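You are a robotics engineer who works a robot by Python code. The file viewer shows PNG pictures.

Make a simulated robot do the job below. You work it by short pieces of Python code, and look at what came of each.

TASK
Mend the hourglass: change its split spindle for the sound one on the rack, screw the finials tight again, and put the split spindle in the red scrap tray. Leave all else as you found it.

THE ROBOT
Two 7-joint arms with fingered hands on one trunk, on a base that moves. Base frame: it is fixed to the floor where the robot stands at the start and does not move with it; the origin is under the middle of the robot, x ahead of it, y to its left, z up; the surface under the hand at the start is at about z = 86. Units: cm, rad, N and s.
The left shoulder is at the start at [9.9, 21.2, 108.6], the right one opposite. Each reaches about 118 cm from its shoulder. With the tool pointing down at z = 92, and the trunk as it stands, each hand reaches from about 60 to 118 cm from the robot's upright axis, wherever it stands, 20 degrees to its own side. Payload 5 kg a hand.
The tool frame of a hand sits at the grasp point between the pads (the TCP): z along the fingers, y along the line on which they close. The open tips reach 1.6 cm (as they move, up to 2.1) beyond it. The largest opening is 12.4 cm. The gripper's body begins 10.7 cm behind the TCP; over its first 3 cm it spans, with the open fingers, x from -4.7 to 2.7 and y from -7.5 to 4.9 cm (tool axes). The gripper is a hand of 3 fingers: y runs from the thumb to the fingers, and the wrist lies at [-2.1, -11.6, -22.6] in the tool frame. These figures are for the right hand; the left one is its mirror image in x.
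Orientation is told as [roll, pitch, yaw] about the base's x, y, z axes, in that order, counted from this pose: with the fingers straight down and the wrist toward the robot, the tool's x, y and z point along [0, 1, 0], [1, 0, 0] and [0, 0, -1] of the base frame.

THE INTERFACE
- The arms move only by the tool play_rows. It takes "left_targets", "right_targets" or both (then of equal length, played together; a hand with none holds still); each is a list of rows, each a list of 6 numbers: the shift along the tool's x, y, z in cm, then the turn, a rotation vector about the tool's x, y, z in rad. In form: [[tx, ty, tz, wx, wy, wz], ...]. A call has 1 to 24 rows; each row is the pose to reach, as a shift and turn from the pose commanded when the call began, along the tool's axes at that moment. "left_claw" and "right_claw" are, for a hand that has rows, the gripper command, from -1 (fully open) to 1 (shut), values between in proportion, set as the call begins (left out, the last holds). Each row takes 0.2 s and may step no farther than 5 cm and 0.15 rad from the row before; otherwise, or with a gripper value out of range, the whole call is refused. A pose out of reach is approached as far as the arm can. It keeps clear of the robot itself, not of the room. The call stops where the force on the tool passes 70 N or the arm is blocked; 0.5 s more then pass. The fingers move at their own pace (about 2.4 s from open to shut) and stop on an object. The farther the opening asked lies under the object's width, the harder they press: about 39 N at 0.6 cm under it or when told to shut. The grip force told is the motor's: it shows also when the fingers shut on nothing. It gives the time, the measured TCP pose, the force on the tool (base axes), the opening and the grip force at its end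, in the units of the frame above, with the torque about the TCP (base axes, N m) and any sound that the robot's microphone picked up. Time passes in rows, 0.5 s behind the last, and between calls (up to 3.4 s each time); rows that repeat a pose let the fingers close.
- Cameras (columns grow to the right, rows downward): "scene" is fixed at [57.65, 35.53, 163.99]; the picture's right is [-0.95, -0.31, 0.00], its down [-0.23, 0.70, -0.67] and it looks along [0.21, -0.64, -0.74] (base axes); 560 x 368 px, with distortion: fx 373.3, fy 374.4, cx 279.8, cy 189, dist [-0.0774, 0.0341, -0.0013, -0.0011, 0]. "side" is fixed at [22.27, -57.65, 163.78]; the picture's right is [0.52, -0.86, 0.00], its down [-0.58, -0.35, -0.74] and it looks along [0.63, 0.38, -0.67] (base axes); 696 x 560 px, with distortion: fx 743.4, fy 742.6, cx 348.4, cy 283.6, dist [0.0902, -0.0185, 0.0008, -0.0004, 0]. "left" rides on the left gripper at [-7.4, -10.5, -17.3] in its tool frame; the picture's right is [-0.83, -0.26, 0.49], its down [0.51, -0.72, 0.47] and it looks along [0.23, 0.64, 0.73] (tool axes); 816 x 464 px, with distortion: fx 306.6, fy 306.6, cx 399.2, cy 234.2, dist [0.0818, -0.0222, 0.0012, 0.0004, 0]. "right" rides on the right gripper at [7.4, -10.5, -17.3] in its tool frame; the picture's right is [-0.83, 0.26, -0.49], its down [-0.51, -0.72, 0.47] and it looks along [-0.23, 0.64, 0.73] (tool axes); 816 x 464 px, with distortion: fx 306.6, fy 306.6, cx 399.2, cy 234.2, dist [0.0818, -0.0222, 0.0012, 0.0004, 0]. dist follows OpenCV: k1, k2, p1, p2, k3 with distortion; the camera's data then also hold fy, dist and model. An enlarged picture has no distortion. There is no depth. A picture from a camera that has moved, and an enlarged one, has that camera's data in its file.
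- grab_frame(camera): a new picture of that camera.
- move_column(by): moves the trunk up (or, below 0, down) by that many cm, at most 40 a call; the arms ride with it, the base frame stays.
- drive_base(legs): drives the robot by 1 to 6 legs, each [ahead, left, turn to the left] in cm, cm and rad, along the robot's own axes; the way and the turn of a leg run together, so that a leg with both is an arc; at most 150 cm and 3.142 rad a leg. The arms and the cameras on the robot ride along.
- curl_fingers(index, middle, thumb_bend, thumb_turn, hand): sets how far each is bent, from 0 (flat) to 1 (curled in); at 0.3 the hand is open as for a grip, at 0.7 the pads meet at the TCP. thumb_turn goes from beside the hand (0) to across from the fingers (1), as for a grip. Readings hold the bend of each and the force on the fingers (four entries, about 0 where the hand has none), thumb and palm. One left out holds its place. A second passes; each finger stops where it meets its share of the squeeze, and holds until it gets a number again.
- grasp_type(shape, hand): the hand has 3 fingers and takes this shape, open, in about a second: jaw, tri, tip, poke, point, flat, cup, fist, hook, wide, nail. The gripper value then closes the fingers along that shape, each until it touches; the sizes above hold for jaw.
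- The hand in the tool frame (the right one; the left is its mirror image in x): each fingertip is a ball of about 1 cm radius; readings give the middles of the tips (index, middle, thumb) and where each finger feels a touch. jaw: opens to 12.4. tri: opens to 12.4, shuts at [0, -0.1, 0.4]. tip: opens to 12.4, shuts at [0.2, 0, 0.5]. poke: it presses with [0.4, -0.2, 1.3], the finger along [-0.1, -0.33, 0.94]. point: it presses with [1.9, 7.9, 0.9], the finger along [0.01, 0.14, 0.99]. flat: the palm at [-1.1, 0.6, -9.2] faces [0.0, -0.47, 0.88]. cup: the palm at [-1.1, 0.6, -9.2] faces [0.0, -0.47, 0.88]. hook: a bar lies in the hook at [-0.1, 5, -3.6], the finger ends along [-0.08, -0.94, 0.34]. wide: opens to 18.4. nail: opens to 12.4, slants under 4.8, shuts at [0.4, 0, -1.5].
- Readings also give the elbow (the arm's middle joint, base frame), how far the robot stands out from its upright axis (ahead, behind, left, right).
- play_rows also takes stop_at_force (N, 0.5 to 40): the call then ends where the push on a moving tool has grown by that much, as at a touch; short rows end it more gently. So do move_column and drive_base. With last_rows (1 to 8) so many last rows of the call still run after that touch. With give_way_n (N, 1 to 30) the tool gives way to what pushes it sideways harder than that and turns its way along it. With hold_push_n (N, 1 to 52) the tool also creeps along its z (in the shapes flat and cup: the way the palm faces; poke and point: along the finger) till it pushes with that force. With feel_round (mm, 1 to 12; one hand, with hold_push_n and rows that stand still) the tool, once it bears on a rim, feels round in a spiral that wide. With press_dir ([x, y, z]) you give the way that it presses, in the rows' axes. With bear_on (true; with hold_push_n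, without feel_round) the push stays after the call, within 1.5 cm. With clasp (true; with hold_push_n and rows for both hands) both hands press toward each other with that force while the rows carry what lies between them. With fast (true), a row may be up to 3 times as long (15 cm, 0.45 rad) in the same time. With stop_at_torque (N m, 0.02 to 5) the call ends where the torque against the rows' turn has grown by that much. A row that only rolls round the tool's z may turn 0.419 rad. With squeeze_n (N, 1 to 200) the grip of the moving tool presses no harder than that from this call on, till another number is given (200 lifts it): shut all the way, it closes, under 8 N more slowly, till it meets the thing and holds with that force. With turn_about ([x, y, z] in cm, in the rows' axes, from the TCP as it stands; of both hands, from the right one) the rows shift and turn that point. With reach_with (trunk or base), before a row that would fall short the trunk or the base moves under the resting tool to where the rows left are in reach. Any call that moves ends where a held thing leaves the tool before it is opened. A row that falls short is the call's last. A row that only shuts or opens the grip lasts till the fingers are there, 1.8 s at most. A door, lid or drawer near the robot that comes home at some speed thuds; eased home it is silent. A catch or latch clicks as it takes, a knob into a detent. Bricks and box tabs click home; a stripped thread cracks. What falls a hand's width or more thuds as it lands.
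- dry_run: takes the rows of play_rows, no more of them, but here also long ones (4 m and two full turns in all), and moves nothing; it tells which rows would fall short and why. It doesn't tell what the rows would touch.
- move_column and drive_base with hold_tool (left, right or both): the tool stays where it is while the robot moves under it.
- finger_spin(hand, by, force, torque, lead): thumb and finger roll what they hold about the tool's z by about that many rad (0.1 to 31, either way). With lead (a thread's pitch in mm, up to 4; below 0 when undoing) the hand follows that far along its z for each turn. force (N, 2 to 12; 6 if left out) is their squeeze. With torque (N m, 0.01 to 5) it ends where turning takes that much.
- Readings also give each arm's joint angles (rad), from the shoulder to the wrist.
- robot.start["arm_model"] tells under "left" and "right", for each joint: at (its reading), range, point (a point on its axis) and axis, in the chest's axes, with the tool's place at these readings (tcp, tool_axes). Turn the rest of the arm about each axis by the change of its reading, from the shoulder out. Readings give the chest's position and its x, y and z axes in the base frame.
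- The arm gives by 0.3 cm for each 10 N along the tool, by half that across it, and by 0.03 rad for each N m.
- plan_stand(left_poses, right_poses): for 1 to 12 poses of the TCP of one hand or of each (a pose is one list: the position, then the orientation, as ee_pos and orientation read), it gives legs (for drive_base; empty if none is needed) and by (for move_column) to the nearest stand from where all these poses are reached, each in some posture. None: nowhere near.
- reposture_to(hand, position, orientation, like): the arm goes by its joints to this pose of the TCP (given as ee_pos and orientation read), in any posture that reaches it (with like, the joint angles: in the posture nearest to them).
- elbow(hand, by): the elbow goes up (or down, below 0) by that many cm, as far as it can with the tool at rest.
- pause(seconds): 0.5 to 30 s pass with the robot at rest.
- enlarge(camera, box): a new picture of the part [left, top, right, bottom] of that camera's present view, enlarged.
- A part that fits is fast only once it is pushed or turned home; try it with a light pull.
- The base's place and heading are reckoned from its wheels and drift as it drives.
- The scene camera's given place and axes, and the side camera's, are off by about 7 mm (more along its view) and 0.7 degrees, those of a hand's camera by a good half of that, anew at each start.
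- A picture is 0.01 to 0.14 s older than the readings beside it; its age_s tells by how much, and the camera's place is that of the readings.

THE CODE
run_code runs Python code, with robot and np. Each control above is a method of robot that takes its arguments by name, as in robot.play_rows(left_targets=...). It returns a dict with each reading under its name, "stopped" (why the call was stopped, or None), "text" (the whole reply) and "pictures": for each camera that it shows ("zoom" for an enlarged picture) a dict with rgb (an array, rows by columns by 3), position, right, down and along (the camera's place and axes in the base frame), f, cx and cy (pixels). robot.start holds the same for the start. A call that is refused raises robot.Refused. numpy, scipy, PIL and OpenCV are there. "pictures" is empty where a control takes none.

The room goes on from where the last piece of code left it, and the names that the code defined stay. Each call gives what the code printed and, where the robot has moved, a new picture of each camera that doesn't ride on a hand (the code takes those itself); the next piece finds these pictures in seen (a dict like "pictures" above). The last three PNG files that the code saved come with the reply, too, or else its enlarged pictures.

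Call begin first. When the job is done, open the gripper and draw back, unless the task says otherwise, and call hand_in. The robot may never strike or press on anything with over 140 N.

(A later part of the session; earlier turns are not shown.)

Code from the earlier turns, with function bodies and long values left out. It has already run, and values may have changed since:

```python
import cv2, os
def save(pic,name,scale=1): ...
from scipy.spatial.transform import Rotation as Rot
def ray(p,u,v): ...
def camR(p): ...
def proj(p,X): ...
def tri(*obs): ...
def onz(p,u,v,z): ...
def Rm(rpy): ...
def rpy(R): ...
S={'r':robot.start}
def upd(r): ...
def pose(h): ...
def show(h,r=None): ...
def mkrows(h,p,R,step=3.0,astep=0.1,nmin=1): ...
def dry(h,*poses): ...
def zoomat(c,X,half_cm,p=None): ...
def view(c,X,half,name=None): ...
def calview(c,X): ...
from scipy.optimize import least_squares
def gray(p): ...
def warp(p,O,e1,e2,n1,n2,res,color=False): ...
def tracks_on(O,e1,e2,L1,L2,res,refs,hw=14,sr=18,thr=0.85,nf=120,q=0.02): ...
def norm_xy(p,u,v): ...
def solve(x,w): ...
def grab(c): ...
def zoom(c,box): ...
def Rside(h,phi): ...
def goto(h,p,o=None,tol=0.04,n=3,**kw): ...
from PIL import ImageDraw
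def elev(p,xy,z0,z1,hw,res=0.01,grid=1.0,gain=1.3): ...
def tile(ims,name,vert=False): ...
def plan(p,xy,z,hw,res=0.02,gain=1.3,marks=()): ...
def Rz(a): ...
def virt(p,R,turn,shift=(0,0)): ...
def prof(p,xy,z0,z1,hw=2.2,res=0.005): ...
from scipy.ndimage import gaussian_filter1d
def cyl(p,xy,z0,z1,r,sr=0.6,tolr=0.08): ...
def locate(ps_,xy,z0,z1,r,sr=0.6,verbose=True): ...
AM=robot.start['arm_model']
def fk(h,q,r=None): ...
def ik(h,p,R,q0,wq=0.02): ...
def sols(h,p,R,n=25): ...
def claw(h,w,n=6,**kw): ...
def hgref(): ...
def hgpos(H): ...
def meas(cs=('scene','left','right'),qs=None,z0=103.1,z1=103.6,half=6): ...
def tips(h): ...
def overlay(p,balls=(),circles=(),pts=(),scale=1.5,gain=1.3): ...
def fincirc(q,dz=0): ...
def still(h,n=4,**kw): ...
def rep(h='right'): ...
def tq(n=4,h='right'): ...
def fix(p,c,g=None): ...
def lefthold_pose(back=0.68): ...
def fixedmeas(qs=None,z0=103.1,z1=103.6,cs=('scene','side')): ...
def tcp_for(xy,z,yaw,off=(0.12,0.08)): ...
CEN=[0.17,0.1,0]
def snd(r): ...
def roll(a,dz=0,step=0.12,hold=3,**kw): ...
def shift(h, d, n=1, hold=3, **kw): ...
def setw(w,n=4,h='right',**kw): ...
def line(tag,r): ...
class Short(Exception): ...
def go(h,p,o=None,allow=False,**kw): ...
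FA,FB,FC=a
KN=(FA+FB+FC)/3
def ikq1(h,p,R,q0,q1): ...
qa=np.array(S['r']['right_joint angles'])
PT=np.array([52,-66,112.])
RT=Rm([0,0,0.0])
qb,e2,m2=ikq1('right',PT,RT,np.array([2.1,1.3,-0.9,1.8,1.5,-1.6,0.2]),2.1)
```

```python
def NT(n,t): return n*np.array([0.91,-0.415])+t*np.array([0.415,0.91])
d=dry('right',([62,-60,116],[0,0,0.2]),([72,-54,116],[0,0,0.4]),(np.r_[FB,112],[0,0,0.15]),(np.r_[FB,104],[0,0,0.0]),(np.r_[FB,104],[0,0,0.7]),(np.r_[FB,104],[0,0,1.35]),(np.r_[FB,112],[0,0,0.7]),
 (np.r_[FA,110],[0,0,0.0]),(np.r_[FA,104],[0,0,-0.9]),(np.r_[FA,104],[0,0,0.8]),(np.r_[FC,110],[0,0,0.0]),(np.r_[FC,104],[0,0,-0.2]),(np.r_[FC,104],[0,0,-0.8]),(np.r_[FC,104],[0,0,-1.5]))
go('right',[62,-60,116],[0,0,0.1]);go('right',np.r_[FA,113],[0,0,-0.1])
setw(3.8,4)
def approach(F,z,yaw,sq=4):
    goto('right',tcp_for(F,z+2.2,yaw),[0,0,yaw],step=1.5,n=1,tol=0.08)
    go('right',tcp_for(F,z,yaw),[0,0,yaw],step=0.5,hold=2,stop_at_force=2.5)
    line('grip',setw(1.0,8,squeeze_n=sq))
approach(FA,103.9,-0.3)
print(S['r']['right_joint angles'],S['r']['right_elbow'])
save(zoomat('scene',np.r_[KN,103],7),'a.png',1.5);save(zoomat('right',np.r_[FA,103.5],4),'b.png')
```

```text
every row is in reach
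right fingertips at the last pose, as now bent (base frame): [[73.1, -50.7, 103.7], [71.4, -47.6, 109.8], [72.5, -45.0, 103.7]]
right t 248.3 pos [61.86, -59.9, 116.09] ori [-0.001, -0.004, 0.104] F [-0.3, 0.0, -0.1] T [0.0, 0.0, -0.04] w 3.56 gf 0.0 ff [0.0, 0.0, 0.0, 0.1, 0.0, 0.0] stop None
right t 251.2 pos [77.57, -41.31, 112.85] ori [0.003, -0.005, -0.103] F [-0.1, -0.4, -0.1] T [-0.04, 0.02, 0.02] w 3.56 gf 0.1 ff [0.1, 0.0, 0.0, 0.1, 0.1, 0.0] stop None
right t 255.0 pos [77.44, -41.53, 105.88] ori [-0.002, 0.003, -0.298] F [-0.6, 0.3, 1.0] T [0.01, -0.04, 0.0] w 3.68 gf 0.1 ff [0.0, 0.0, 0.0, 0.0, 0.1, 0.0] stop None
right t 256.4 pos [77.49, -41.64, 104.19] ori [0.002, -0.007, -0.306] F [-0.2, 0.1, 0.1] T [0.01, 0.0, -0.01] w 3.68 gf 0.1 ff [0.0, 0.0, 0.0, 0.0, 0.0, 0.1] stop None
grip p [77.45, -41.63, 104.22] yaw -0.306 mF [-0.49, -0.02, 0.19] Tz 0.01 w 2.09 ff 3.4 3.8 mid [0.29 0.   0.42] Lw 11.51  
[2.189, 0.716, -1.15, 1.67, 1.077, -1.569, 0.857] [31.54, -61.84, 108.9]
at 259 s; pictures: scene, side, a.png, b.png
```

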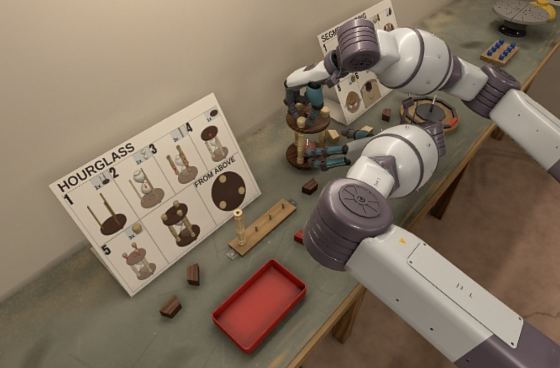

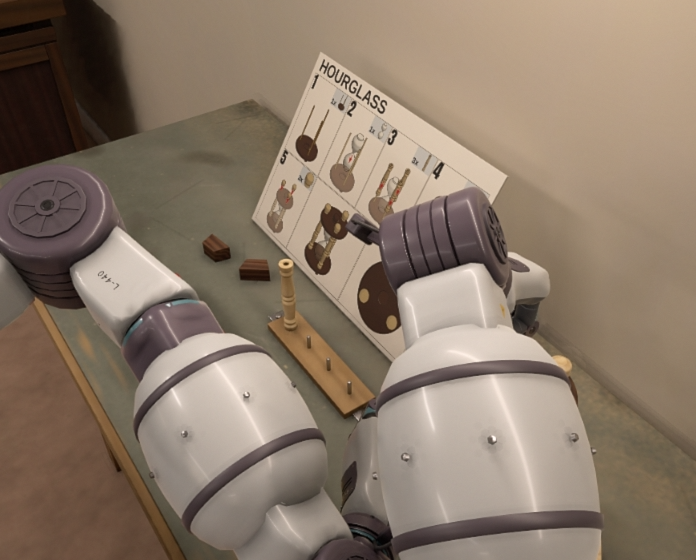

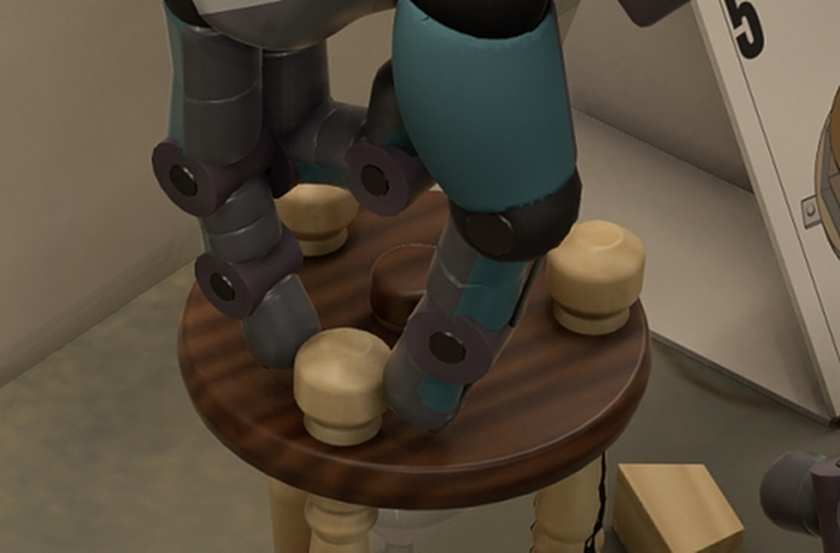

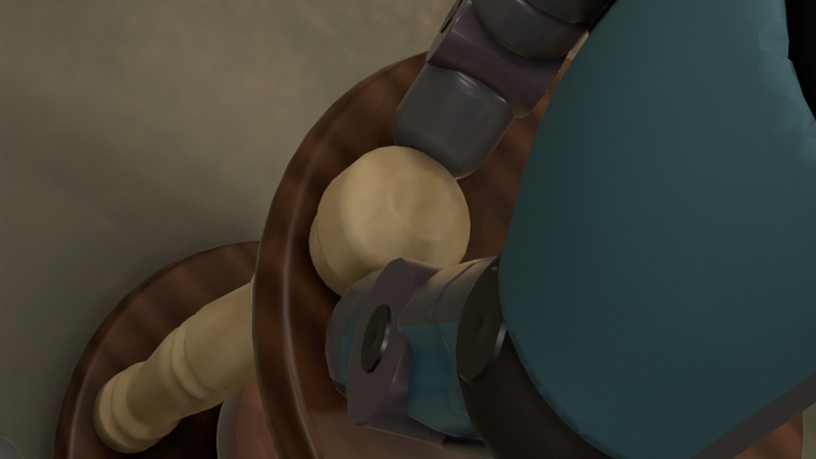

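```python
CMD={h:pose(h) for h in('left','right')}
_pr=robot.play_rows
def play(h,rows,gain=0.15,**kw):
    rows=[[float(v) for v in q] for q in rows]
    p,R=CMD[h];r=upd(robot.play_rows(**{h+'_targets':rows},**kw))
    q=np.array(rows[-1]);Q=Rot.from_rotvec(q[3:]).as_matrix();c=np.array(kw.get('turn_about',[0,0,0]),float)
    p2=p+R@(q[:3]+c-Q@c);R2=R@Q
    pm,Rm_=pose(h)
    bad=r['stopped'] or 'hold_push_n' in kw or 'give_way_n' in kw or np.linalg.norm(pm-p2)>0.8 or Rot.from_matrix(R2.T@Rm_).magnitude()>0.04
    if bad:
        CMD[h]=(pm,Rm_)
        if not r['stopped'] and 'hold_push_n' not in kw: print('!! off the command by',pm-p2,Rot.from_matrix(R2.T@Rm_).as_rotvec(),[l for l in r['text'].split('\n') if 'short' in l])
    else:
        g=gain if (np.linalg.norm(q[:3])>0.5 or np.linalg.norm(q[3:])>0.1) else 0
        CMD[h]=(p2+g*(pm-p2),R2@Rot.from_rotvec(g*Rot.from_matrix(R2.T@Rm_).as_rotvec()).as_matrix())
    r['bad']=bool(bad)
    if snd(r): print('SOUND',snd(r))
    return r
def go(h,p,o=None,step=3.0,astep=0.1,hold=2,quiet=False,allow=False,**kw):
    R=CMD[h][1] if o is None else (o if np.ndim(o)==2 else Rm(o))
    for it in range(10):
        p0,Ra=CMD[h];d=Ra.T@(np.array(p,float)-p0);w=Rot.from_matrix(Ra.T@R).as_rotvec()
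        n=max(1,int(np.ceil(np.linalg.norm(d)/step)),int(np.ceil(np.linalg.norm(w)/astep)));m=min(n,24-hold)
        rows=[np.r_[d,w]*(i+1)/n for i in range(m)];rows+=[rows[-1]]*(hold if m==n else 0)
        r=play(h,rows,**kw)
        if r['bad'] or m==n: break
    if not quiet or r['bad']: show(h)
    if r['bad'] and not allow: raise Short(str(r['stopped']))
    return r
def still(h,n=4,**kw): return play(h,[[0]*6]*n,**kw)
def roll(a,dz=0,step=0.12,hold=3,**kw):
    n=max(1,int(np.ceil(abs(a)/step)))
    rows=[[0,0,dz*(i+1)/n,0,0,a*(i+1)/n] for i in range(n)];rows+=[rows[-1]]*hold
    return play('right',rows,turn_about=CEN,**kw)
def shift(h,d,n=1,hold=3,**kw):
    t=CMD[h][1].T@np.array(d,float)
    rows=[np.r_[t*(i+1)/n,0,0,0] for i in range(n)];rows+=[rows[-1]]*hold
    return play(h,rows,**kw)
def intool(dz=0.1,r_=1.24,name=None):
    # lateral offset of the pinched round thing from the tool axis, by the hand camera
    p,R=pose('right');z=zoomat('right',p+R@[0,0,0.4],3)
    e,b,off,rr,q=cyl(z,p[:2],p[2]-dz-0.25,p[2]-dz+0.05,r_,0.7)
    if name: elev(z,p[:2],p[2]-3,p[2]+2,2.5).save(name)
    return off,(R.T@np.r_[e,0])[:2],rr,q
print(intool(0.3,name='a.png'));print(S['r']['right_fingertips'],S['r']['right_touch'])
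overlay(zoomat('left',np.r_[FA,103.5],4),[(t,0.95) for t in tips('right')[[0,2]]],fincirc(FA)).save('b.png')
```

```text
(np.float64(-0.3049999999999996), array([-0.83, -0.56]), np.float64(1.2649999999999977), np.float64(8.534254062120775))
[[0.17, 1.99, 0.54], [-1.31, -0.39, -6.58], [-0.05, -2.16, 0.4]] [[0.36, 1.19, 0.48], None, [0.22, -1.19, 0.37]]
at 259 s; pictures: a.png, b.png
```

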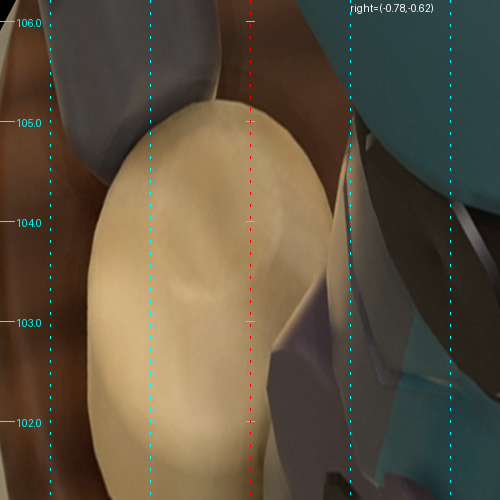

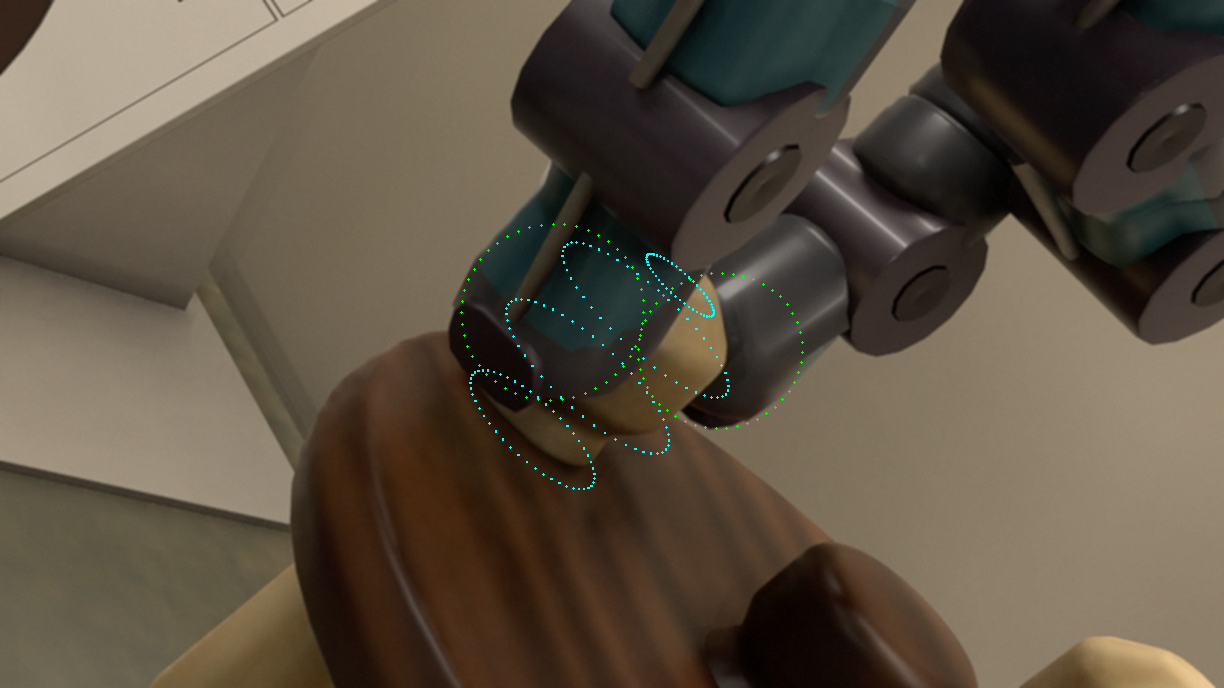

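```python
line('open',setw(3.8,5))
from scipy.spatial import ConvexHull
from scipy.ndimage import map_coordinates
FINP=[(0.96,0.0),(0.96,0.08),(1.24,0.95),(1.24,1.9),(0.55,2.45)]
def woodness(p):
    im=cv2.GaussianBlur(np.asarray(p['rgb']).astype(np.float32),(0,0),1.0)+1
    s=(im[...,0]-im[...,2])/im[...,0];g=im[...,1]/im[...,0]
    return np.clip((s-0.22)/0.2,0,1)*np.clip((g-0.66)/0.09,0,1)
def sil(p,X,prof,ax=(0,0,1.),ns=90):
    ax=np.array(ax,float);ax/=np.linalg.norm(ax);a=np.cross(ax,[0,1,0]);a/=np.linalg.norm(a);b=np.cross(ax,a)
    t=np.linspace(0,2*np.pi,120,endpoint=False);C=np.outer(np.cos(t),a)+np.outer(np.sin(t),b)
    L=np.vstack([r*C+z*ax for r,z in prof]);uv=proj(p,X+L);h=ConvexHull(uv).vertices;h=np.r_[h,h[0]]
    seg=np.linalg.norm(np.diff(uv[h],axis=0),axis=1);s=np.r_[0,np.cumsum(seg)];ss=np.linspace(0,s[-1],ns,endpoint=False)
    i=np.searchsorted(s,ss,side='right')-1;f=((ss-s[i])/seg[i])[:,None]
    Lp=L[h[i]]*(1-f)+L[h[i+1]]*f;d=(uv[h[i+1]]-uv[h[i]])/seg[i][:,None]
    return Lp,np.c_[d[:,1],-d[:,0]]
def fitrev(pics,X0,prof=FINP,prior=(1,1,0.3),srs=(0.6,0.4,0.25,0.12,0.08,0.06),name=None,feat=woodness,zmin=0.5):
    X0=np.array(X0,float);X=X0.copy();Wd=[feat(p) for p in pics]
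    G=[cv2.GaussianBlur(np.asarray(p['rgb']).astype(np.float32),(0,0),1.0) for p in pics]
    for sr in srs:
        A=[];b=[];w=[];dbg=[]
        for p,W,g in zip(pics,Wd,G):
            Lp,nrm=sil(p,X,prof);k=Lp[:,2]>zmin;Lp,nrm=Lp[k],nrm[k]
            uv=proj(p,X+Lp);J=np.stack([((proj(p,X+Lp+0.01*e)-uv)*nrm).sum(1)/0.01 for e in np.eye(3)],1)
            sc=np.linalg.norm(J,axis=1);m=sr*np.median(sc)
            ts=np.arange(-m-4,m+4.01,0.5);P_=uv[:,None]+ts[None,:,None]*nrm[:,None]
            v=map_coordinates(W,[P_[...,1],P_[...,0]],order=1,mode='nearest');dv=-gaussian_filter1d(v,3,axis=1,order=1)
            if sr<0.1:
                c=np.stack([map_coordinates(g[...,j],[P_[...,1],P_[...,0]],order=1,mode='nearest') for j in range(3)],-1)
                dg=np.linalg.norm(gaussian_filter1d(c,2,axis=1,order=1),axis=-1);dv=dg*(dv.max(1,keepdims=True)>0.02)/100
            dv[:,:8]=0;dv[:,-8:]=0
            j=dv.argmax(1);q=dv.max(1);ok=(q>0.015)&(j>8)&(j<len(ts)-9)
            A.append((J/sc[:,None])[ok]);b.append((ts[j]/sc)[ok]);dbg.append((uv,uv[ok]+ts[j][ok,None]*nrm[ok]))
        A=np.vstack(A);b=np.concatenate(b);d=np.zeros(3);pr_=0.05/np.array(prior)
        for s_ in (sr,sr/2,sr/3,sr/4,sr/4):
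            w=1/(1+((A@d-b)/s_)**2);d=np.linalg.lstsq(np.vstack([A*w[:,None],np.diag(pr_)]),np.r_[b*w,pr_*(X0-X)],rcond=None)[0]
        X=X+d
    if name:
        ims=[]
        for p,(uv,e) in zip(pics,dbg):
            im=overlay(p,scale=1);D=ImageDraw.Draw(im)
            for u,v in uv:D.point((u,v),fill=(0,255,255))
            for u,v in e:D.ellipse([u-1,v-1,u+1,v+1],fill=(255,0,0))
            ims.append(im)
        tile(ims,name)
    return X,int((np.abs(A@d-b)<0.025).sum())
def fin_tool(X0,name=None,prior=(1,1,0.3),prof=FINP):
    z=zoomat('right',np.array(X0)+[0,0,1.4],2.6)
    X,n=fitrev([z],X0,prof,prior=prior,name=name);p,R=pose('right')
    return R.T@(X-p),X,n
print(fin_tool(np.r_[FA,102.0],'a.png'))
print(fin_tool(np.r_[FA,102.0],None,(1,1,0.003)))
for q in (FA,FB,FC):
    zz=[zoomat(c,np.r_[q,103.3],2.6) for c in ('scene','left')]
    print(fitrev(zz,np.r_[q,102.0],name='b.png' if q is FC else None))
```

```text
open p [77.47, -41.62, 104.21] yaw -0.306 mF [0.01, -0.24, 0.13] Tz 0.0 w 3.62 ff 0.1 0.1 mid None Lw 11.51  
(array([ 0.4 , -0.05,  2.19]), array([ 77.56, -41.22, 102.02]), 66)
(array([ 0.39, -0.04,  2.21]), array([ 77.57, -41.24, 102.  ]), 66)
(array([ 77.62, -41.05, 102.09]), 53)
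(array([ 80.67, -48.56, 102.1 ]), 48)
(array([ 72.77, -47.49, 101.95]), 49)
at 261 s; pictures: scene, side, a.png, b.png
```

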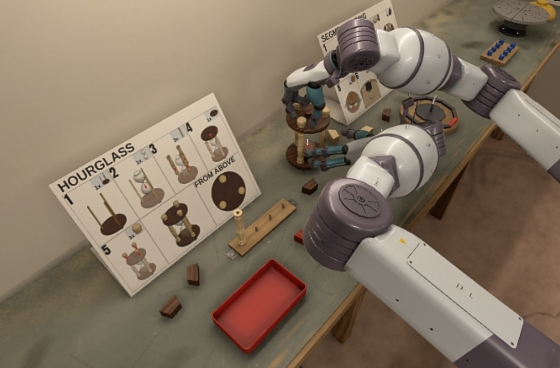

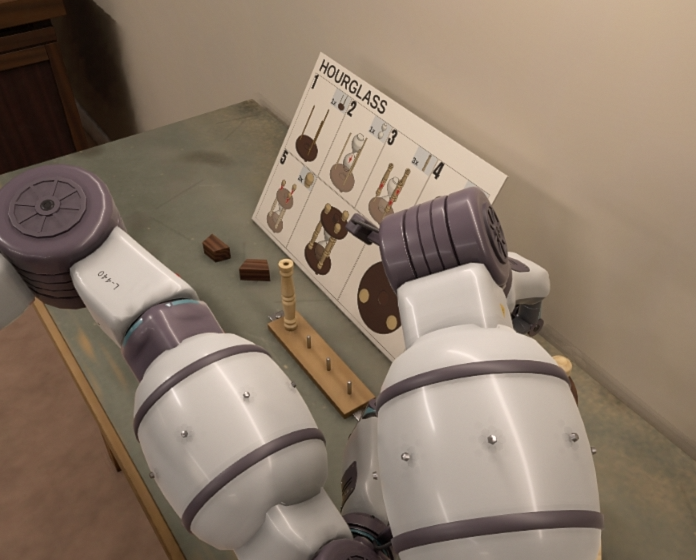

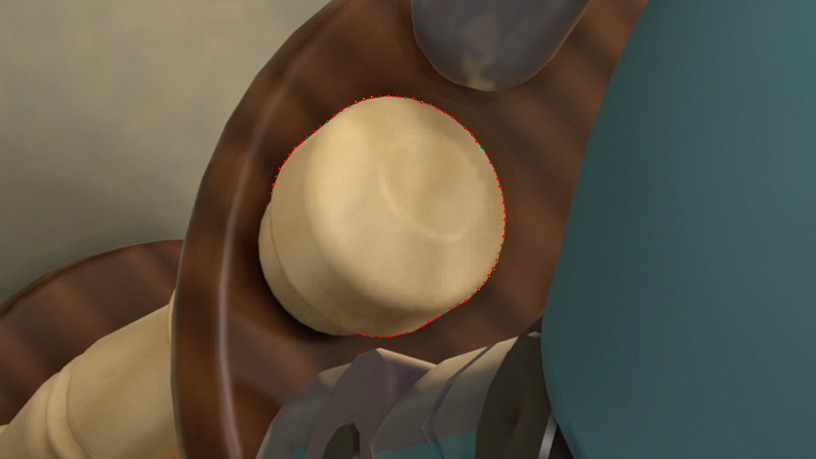

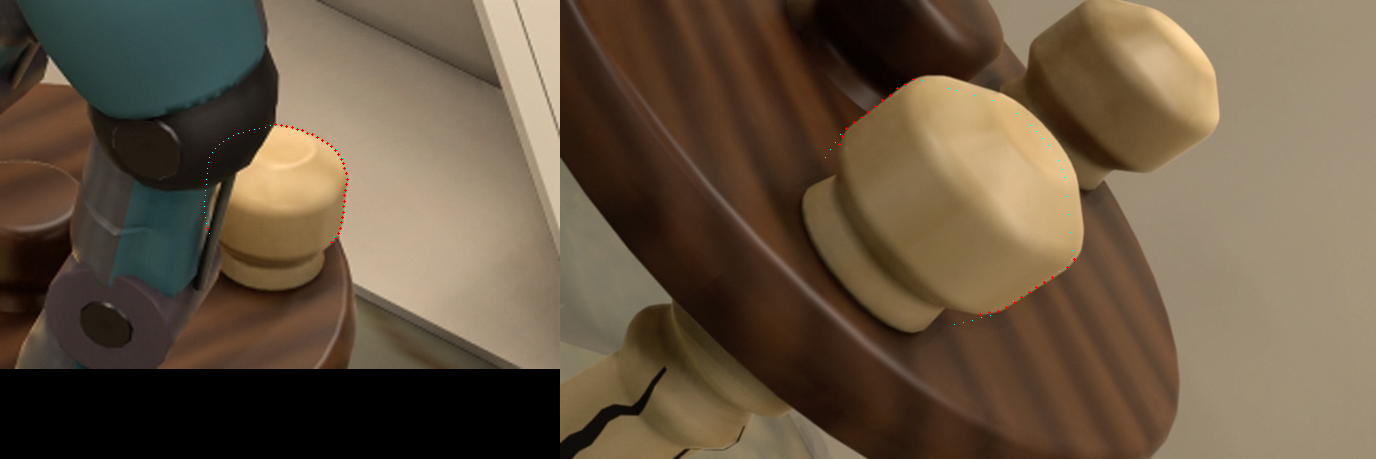

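```python
_play=play
def play(h,rows,gain=None,**kw):
    if gain is None: gain=0.25 if np.linalg.norm(rows[-1][:3])>5 else 0.0
    return _play(h,rows,gain=gain,**kw)
GT=np.array([0.1,0.02,1.88])   # wanted place of the finial's foot in the tool frame
def yawnow(): return rpy(CMD['right'][1])[2]
def see(guess=None,prof=FINP,name=None):
    p,R=pose('right');t,X,n=fin_tool(p+R@(GT if guess is None else guess),name=name,prof=prof)
    return t,X,n
def axis_cmd(t): return CMD['right'][0]+CMD['right'][1]@t
def arc(y1,da=(0,0,0),step=0.12,hold=2,g=None,**kw):
    # turn to yaw y1 about the finial's axis, which is moved by da (base axes) on the way
    g=GT if g is None else g
    p0,Ra=CMD['right'];y0=yawnow();a0=p0+Ra@g;n=max(1,int(np.ceil(abs(y1-y0)/step)));rows=[]
    for i in range(n):
        f=(i+1)/n;R=Rz((y1-y0)*f)@Ra;d=np.array(da(f) if callable(da) else np.array(da)*f);p=a0+d-R@g
        rows.append(np.r_[Ra.T@(p-p0),Rot.from_matrix(Ra.T@R).as_rotvec()])
    return play('right',rows+[rows[-1]]*hold,**kw)
def centre(guess=None,g=None,verbose=True,lim=0.7,prof=FINP):
    g=GT if g is None else g
    t,X,n=see(guess,prof)
    if verbose: print(' seen',t,X,n)
    if n<30 or np.abs(t-g).max()>lim: raise Short('bad sight %s %d'%(t,n))
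    if np.abs(t-g).max()>0.03: shift('right',CMD['right'][1]@(t-g),hold=2)
    return t,X
go('right',CMD['right'][0],[0,0,yawnow()])
centre(np.array([0.4,0,2.2]));centre()
def wander(yaws):
    out=[]
    for y in yaws:
        r=arc(y);t,X,n=see();out.append(axis_cmd(t));print(y,t,X,n,axis_cmd(t),r['right_joint angles'],r['right_mean force'] if 'right_mean force' in r else '')
    return np.array(out)
YA=[-0.9,-0.1,0.7]
WA=wander(YA);WA2=wander(YA[::-1][1:])
```

```text
right t 261.5 pos [77.18, -41.53, 104.11] ori [-0.004, 0.0, -0.308] F [-0.9, -0.8, -0.2] T [-0.01, 0.02, 0.01] w 3.62 gf 0.0 ff [0.0, 0.0, 0.1, 0.1, 0.0, 0.0] stop None
 seen [0.24 0.19 2.16] [ 77.43 -41.37 101.95] 66
 seen [ 0.14 -0.05  1.81] [ 77.47 -41.35 101.97] 64
-0.9 [0.12 0.04 1.94] [ 77.45 -41.27 101.91] 64 [ 77.67 -41.4  102.07] [2.313, 0.625, -1.351, 1.628, 1.005, -1.827, 1.443] [-0.35, -0.85, 0.24]
-0.1 [ 0.16 -0.02  1.95] [ 77.41 -41.32 101.94] 65 [ 77.61 -41.33 102.06] [2.243, 0.757, -1.257, 1.649, 1.22, -1.405, 0.67] [0.6, 0.13, 0.07]
0.7 [0.34 0.01 1.95] [ 77.4  -41.32 101.93] 66 [ 77.48 -41.23 102.06] [2.161, 0.717, -1.121, 1.421, 1.669, -1.368, -0.307] [-0.34, -0.44, 0.06]
-0.1 [ 0.09 -0.07  1.9 ] [ 77.5  -41.25 102.03] 66 [ 77.56 -41.4  102.11] [2.257, 0.757, -1.264, 1.644, 1.234, -1.405, 0.667] [-0.16, -0.52, 0.14]
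-0.9 [0.24 0.11 1.86] [ 77.54 -41.39 102.05] 63 [ 77.81 -41.39 102.16] [2.306, 0.627, -1.353, 1.63, 1.004, -1.822, 1.443] [0.23, -0.66, -0.03]
at 272 s; pictures: scene, side, 389_zoom.png, 392_zoom.png, 395_zoom.png
```

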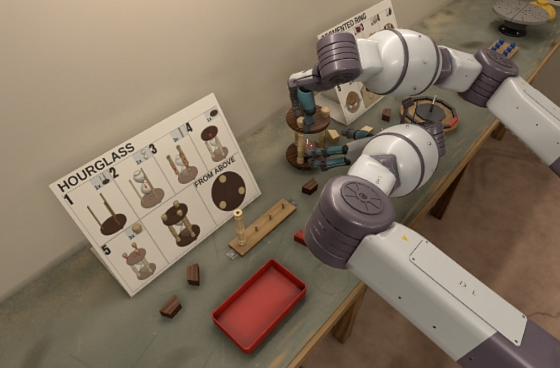

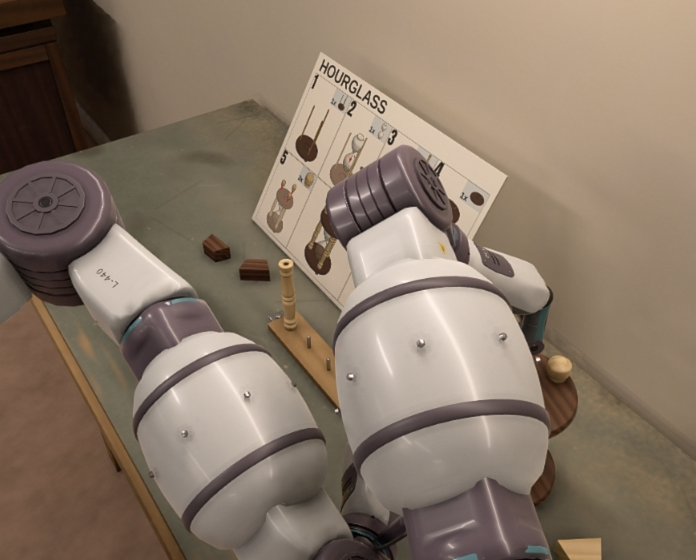

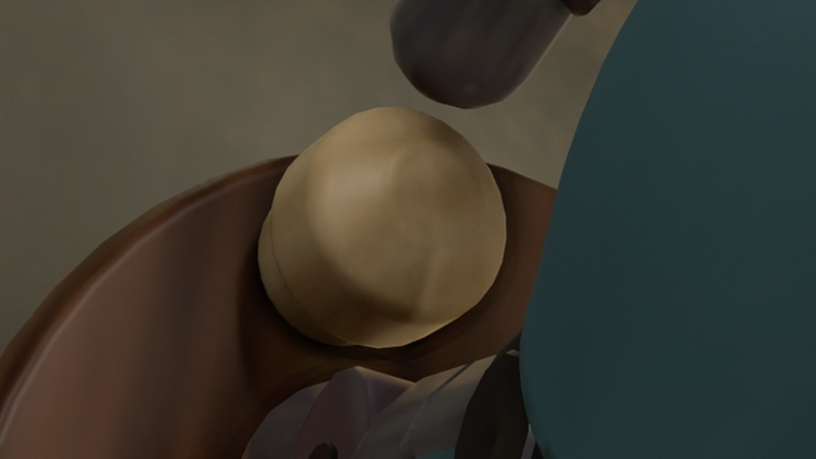

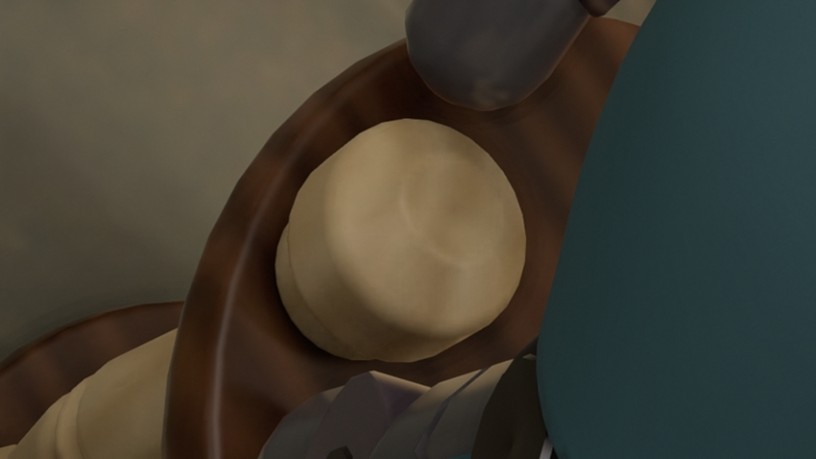

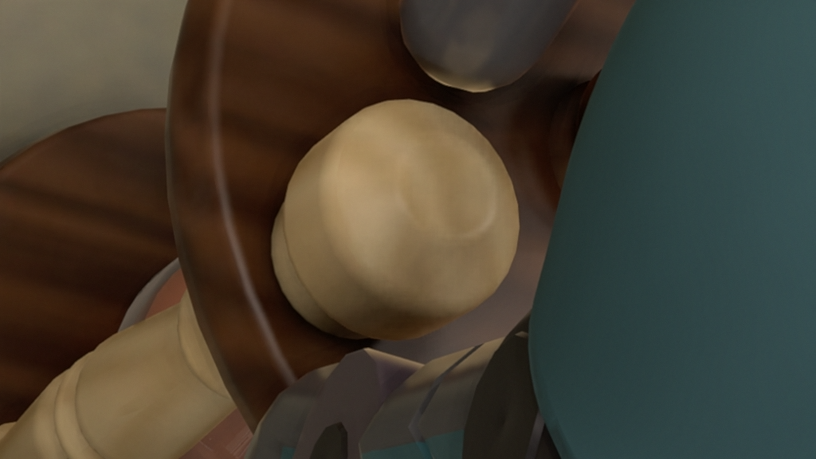

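```python
def scenepos(qs):
    out=[]
    for q in qs:
        X,n=fitrev([zoomat('scene',np.r_[q,103.3],3)],np.r_[q,102.05],prior=(1,1,0.002));out.append(np.r_[X[:2],n])
    return np.array(out)
def leftpos(q):
    X,n=fitrev([zoomat('left',np.r_[q,103.3],3)],np.r_[q,102.0],prior=(1,1,0.002));return np.r_[X[:2],n]
centre()
print(scenepos([FB,FC]),leftpos(FC))
line('grip',setw(1.0,8,squeeze_n=5));line('grip',setw(1.0,4,squeeze_n=11))
for i in range(4):
    line('turn',arc(yawnow()+0.08,step=0.04,hold=3));print(leftpos(FC))
print(scenepos([FB,FC]))
save(zoomat('scene',np.r_[KN,100],9),'a.png',1.5)
```

```text
seen [0.23 0.12 1.86] [ 77.54 -41.39 102.05] 62
[[ 81.72 -48.67   6.  ]
 [ 72.74 -47.33  47.  ]] [ 73.01 -47.5   28.  ]
grip p [77.48, -41.4, 103.8] yaw -0.895 mF [-0.39, 0.67, 0.1] Tz -0.03 w 1.81 ff 4.5 5.2 mid [ 0.14 -0.09  0.46] Lw 11.51  
grip p [77.47, -41.41, 103.78] yaw -0.895 mF [-0.71, 0.65, -0.12] Tz -0.05 w 1.88 ff 10.1 11.0 mid [ 0.1  -0.08  0.41] Lw 11.51  
turn p [77.49, -41.42, 103.93] yaw -0.821 mF [-0.57, -0.3, -0.07] Tz -0.04 w 1.89 ff 10.6 10.4 mid [ 0.17 -0.03  0.48] Lw 11.51  
[ 73.25 -47.57  28.  ]
turn p [77.53, -41.3, 103.93] yaw -0.74 mF [-0.68, -0.04, 0.33] Tz -0.09 w 1.89 ff 10.4 11.0 mid [ 0.22 -0.07  0.42] Lw 11.51  
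[ 74.04 -47.93  32.  ]
turn p [77.67, -41.42, 104.06] yaw -0.663 mF [-0.76, 0.49, -0.11] Tz -0.04 w 1.8 ff 9.5 11.1 mid [ 0.14 -0.09  0.45] Lw 11.51  
[ 74.27 -48.23  33.  ]
turn p [77.51, -41.48, 103.91] yaw -0.586 mF [-1.11, 0.83, -0.01] Tz -0.04 w 1.8 ff 9.6 11.1 mid [ 0.14 -0.09  0.41] Lw 11.51  
[ 74.09 -48.3   28.  ]
[[ 80.26 -48.02   7.  ]
 [ 73.68 -48.07   8.  ]]
at 282 s; pictures: scene, side, a.png
```

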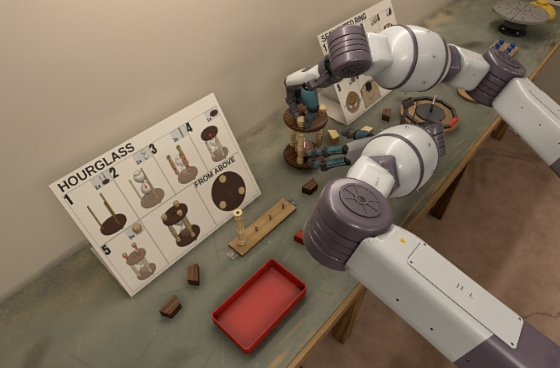

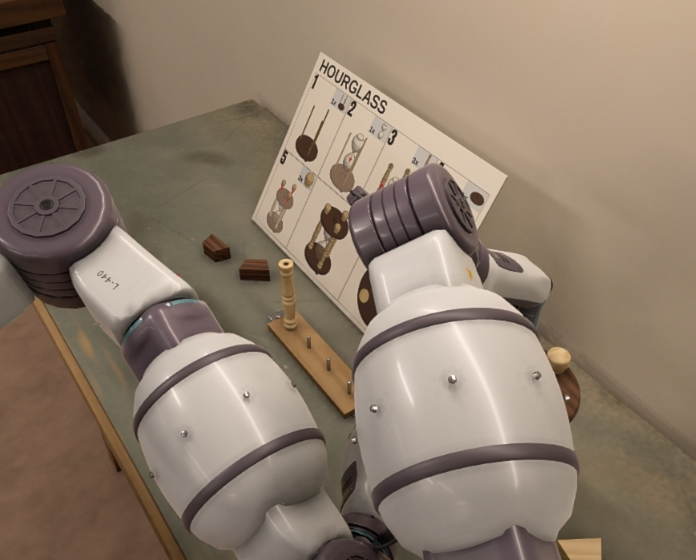

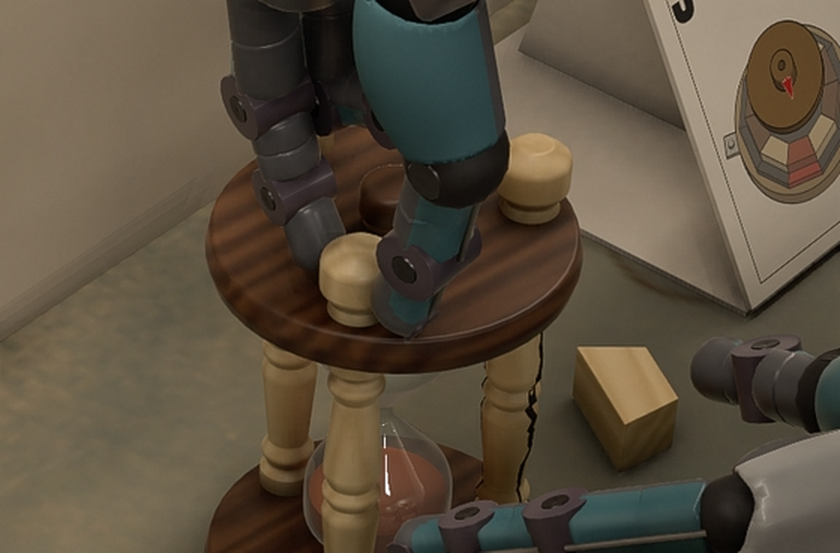

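```python
line('open',setw(3.8,5))
shift('right',[0,0,3.5],n=3);arc(-0.3,hold=2)
def allfin(cs=('right','scene','left'),guess=None,z=102.0):
    out=[]
    for q in (guess or (FA,FB,FC)):
        pics=[]
        for c in cs:
            try: pics.append(zoomat(c,np.r_[q,z+1.3],3))
            except Exception as e: pass
        X,n=fitrev(pics,np.r_[q,z]);print(X,n);out.append(X[:2])
    print('sides',[round(float(np.linalg.norm(out[i]-out[i-1])),2) for i in range(3)])
    return out
go('right',[72,-56,114],[0,0,0.7])
g=[np.array([77.5,-41.4]),np.array([81.9,-48.1]),np.array([73.9,-48.5])]
FA,FB,FC=allfin(('right','scene','side'),g);KN=(FA+FB+FC)/3
FA,FB,FC=allfin(('right','scene','side'));KN=(FA+FB+FC)/3
overlay(zoomat('scene',np.r_[KN,103],6),[],fincirc(FA)+fincirc(FB)+fincirc(FC)).save('a.png')
```

```text
open p [77.55, -41.49, 103.92] yaw -0.583 mF [-0.22, 0.38, -0.27] Tz -0.02 w 3.69 ff 0.1 0.0 mid None Lw 11.51  
right t 289.7 pos [71.83, -55.85, 114.01] ori [0.001, 0.004, 0.704] F [0.3, -1.1, -0.4] T [0.03, 0.01, 0.04] w 3.7 gf 0.1 ff [0.1, 0.1, 0.0, 0.0, 0.0, 0.0] stop None
[ 77.7  -41.04 101.86] 86
[ 81.82 -47.87 101.88] 82
[ 73.83 -48.02 101.83] 84
sides [7.98, 7.97, 7.99]
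[ 77.7  -41.05 101.86] 84
[ 81.82 -47.87 101.88] 83
[ 73.83 -48.02 101.83] 82
sides [7.98, 7.97, 8.0]
at 290 s; pictures: scene, side, a.png
```

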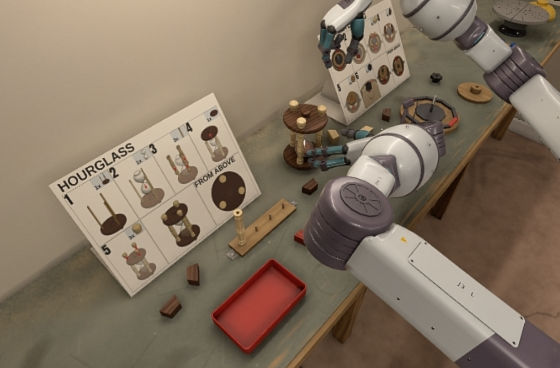

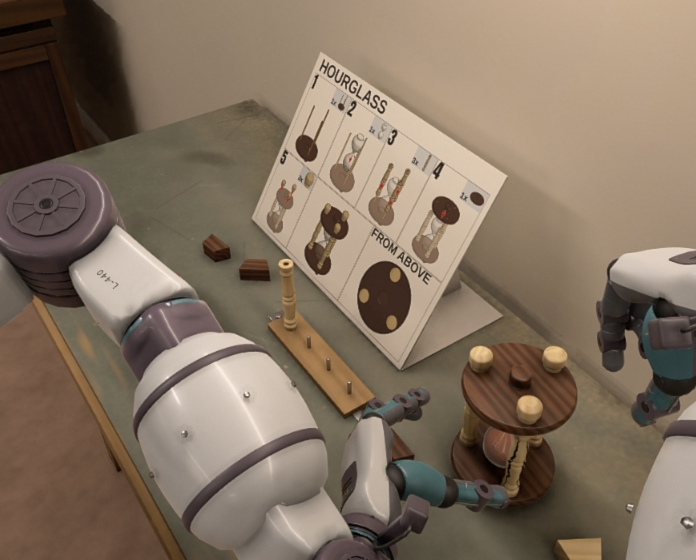

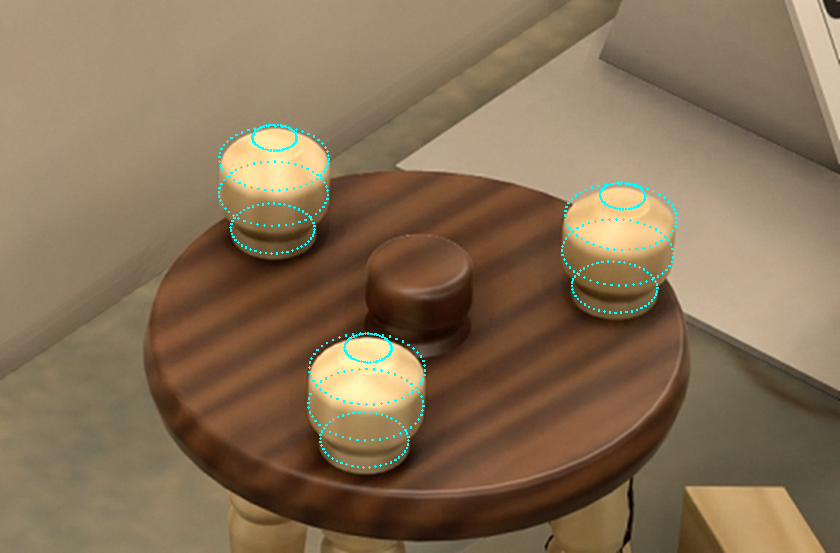

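```python
def over(F,yaw,z=102.0,h=4.0):
    R=Rm([0,0,yaw]);return np.r_[F,z+h]-R@GT
def lefthold(back=0.68):
    PH,RH=lefthold_pose(back)
    go('left',PH-6*RH[:,2],RH,quiet=True)
    go('left',PH,RH,step=0.8,stop_at_force=3,quiet=True)
    e=PH-pose('left')[0];print('left err',e)
    if np.linalg.norm(e)>0.08: shift('left',e)
    setw(10.6,4,'left',squeeze_n=5);setw(8.8,10,'left',squeeze_n=5);setw(8.8,5,'left',squeeze_n=9);show('left');rep('left')
def leftfree(d=7):
    setw(9.9,4,'left');setw(12.0,6,'left');p,R=CMD['left'];go('left',p-d*R[:,2],R,step=1.5)
go('right',over(FA,-0.6,h=6),[0,0,-0.6])
CMD['left']=pose('left')
lefthold()
t,X,n=see(np.array([0.1,0,7.9]));print(t,X,n)
def descend(F,yaw,z=102.0):
    go('right',over(F,yaw,z,2.4),[0,0,yaw],step=1.5,quiet=True)
    centre(GT+[0,0,2.4],GT+[0,0,2.4],lim=1.0)
    r=shift('right',[0,0,-2.4],n=5,hold=2,stop_at_force=2.5)
    if r['stopped']: raise Short(r['stopped'])
    centre()
descend(X[:2],-0.6)
line('grip',setw(1.0,8,squeeze_n=5));line('grip',setw(1.0,4,squeeze_n=11))
```

```text
right t 293.0 pos [77.66, -41.11, 109.81] ori [-0.002, 0.003, -0.601] F [0.4, 0.2, 0.3] T [0.01, 0.02, -0.02] w 3.7 gf 0.0 ff [0.0, 0.1, 0.0, 0.0, 0.1, 0.0] stop None
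left err [ 0.06 -0.1  -0.1 ]
left t 307.7 pos [75.07, -44.01, 93.87] ori [-1.134, 0.0, 1.068] F [0.1, 0.0, -0.4] T [0.03, 0.03, 0.0] w 9.08 gf 9.0 ff [5.6, 1.9, 0.0, 0.0, 7.4, 0.1] stop None
  meanF [-0.33, -0.76, -0.16] tips [[-0.82, 5.48, 0.46], [1.63, 5.41, 0.47], [0.06, -5.65, 0.32]] touch [[-0.81, 4.79, 0.29], [1.37, 4.71, 0.91], [-0.13, -4.88, 0.47]]
[-0.11 -0.03  7.93] [ 77.48 -41.14 101.82] 56
 seen [ 0.23 -0.13  4.35] [ 77.46 -41.07 101.93] 55
 seen [0.05 0.21 1.84] [ 77.6  -41.05 101.91] 63
grip p [77.47, -41.05, 103.77] yaw -0.599 mF [0.69, -0.46, 1.25] Tz -0.03 w 1.56 ff 6.6 5.4 mid [ 0.12 -0.23  0.46] Lw 9.24  
grip p [77.48, -41.05, 103.73] yaw -0.599 mF [1.19, -0.22, 1.23] Tz 0.0 w 1.62 ff 12.4 11.2 mid [ 0.11 -0.15  0.38] Lw 9.11
at 315 s; pictures: scene, side, 478_zoom.png, 481_zoom.png, 485_zoom.png
```

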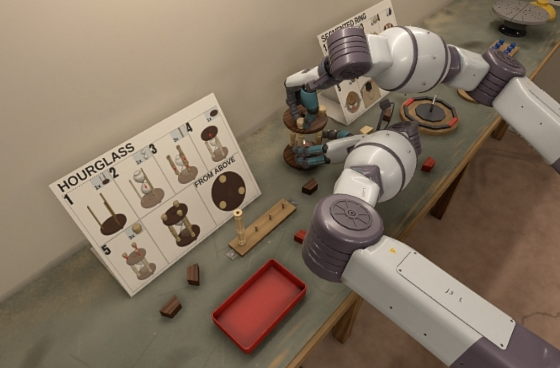

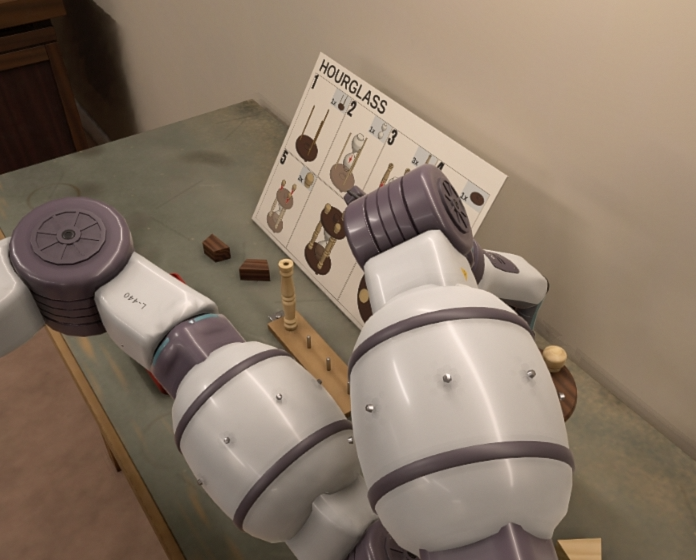

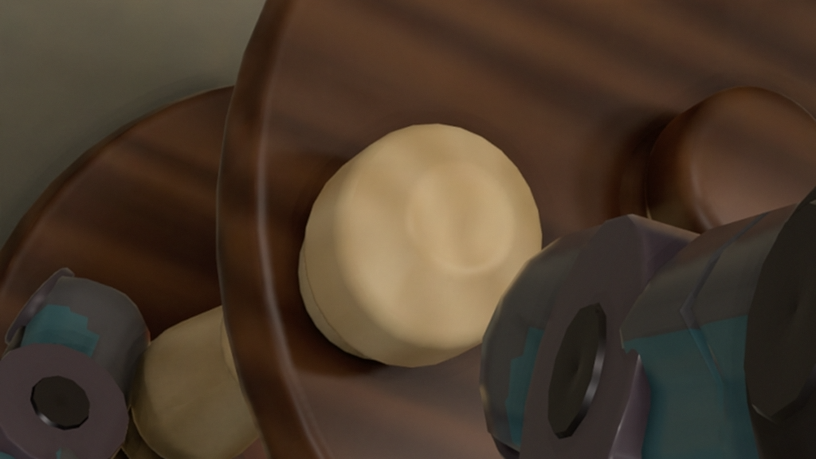

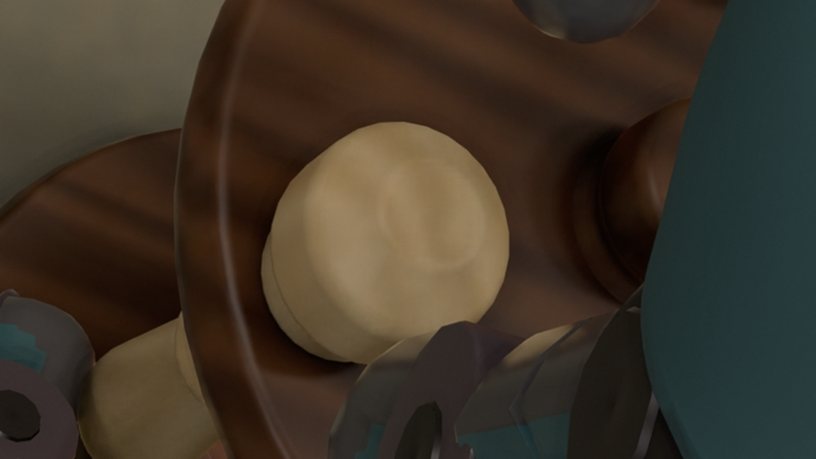

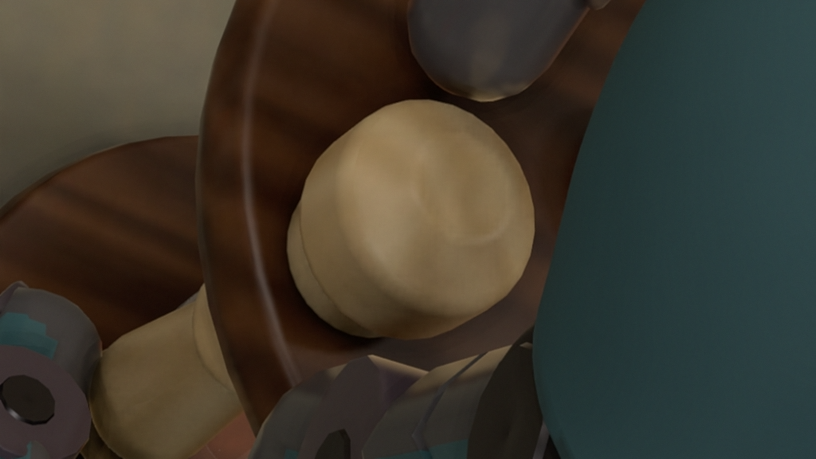

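```python
def framepos():
    # finial C as the left camera sees it, in the left tool frame
    X=leftpos(FC);return X
print(framepos())
for i in range(4):
    line('turn',arc(yawnow()+0.1,step=0.05,hold=3));print(framepos(),S['r']['left_finger forces'],S['r']['left_ft_torque'])
line('turn',setw(1.0,2,squeeze_n=7))
line('turn',arc(0.7,(0,0,0.02),hold=3));print(framepos())
save(zoomat('scene',np.r_[KN,100],9),'a.png',1.5)
```

```text
[ 74.64 -47.9   18.  ]
turn p [77.4, -41.06, 103.86] yaw -0.498 mF [0.62, -0.13, 3.41] Tz 0.03 w 1.62 ff 10.7 10.1 mid [ 0.17 -0.11  0.46] Lw 8.85  
[ 74.29 -48.1   21.  ] [2.1, 0.1, 0.0, 0.0, 1.3, 0.0] [-0.03, 0.03, 0.0]
turn p [77.36, -41.19, 103.81] yaw -0.404 mF [-0.92, 0.12, 0.52] Tz -0.07 w 1.61 ff 10.1 11.0 mid [ 0.19 -0.17  0.49] Lw 8.86  
[ 74.28 -48.26  32.  ] [2.4, 0.0, 0.0, 0.0, 2.4, 0.0] [-0.01, -0.03, -0.05]
turn p [77.42, -41.12, 104.2] yaw -0.3 mF [-0.81, 0.37, 5.09] Tz -0.06 w 1.57 ff 8.9 10.7 mid [ 0.14 -0.2   0.46] Lw 8.78  
[ 74.88 -48.54  28.  ] [0.1, 0.0, 0.0, 0.1, 0.0, 0.0] [-0.04, 0.0, 0.03]
turn p [77.53, -40.99, 104.19] yaw -0.201 mF [-0.69, 0.82, 4.32] Tz -0.06 w 1.55 ff 8.8 11.4 mid [ 0.21 -0.2   0.42] Lw 8.82  
[ 74.82 -48.56  34.  ] [0.1, 0.1, 0.1, 0.0, 0.0, 0.0] [-0.01, 0.01, 0.01]
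turn p [77.56, -41.04, 104.18] yaw -0.201 mF [-0.66, 1.44, 4.66] Tz -0.07 w 1.52 ff 6.0 8.2 mid [ 0.03 -0.21  0.42] Lw 8.82  
turn p [77.57, -40.94, 104.19] yaw 0.7 mF [-1.81, 2.48, 3.81] Tz -0.04 w 1.52 ff 6.8 6.8 mid [ 0.03 -0.22  0.42] Lw 8.82  
[ 74.1  -48.16   5.  ]
at 324 s; pictures: scene, side, a.png
```

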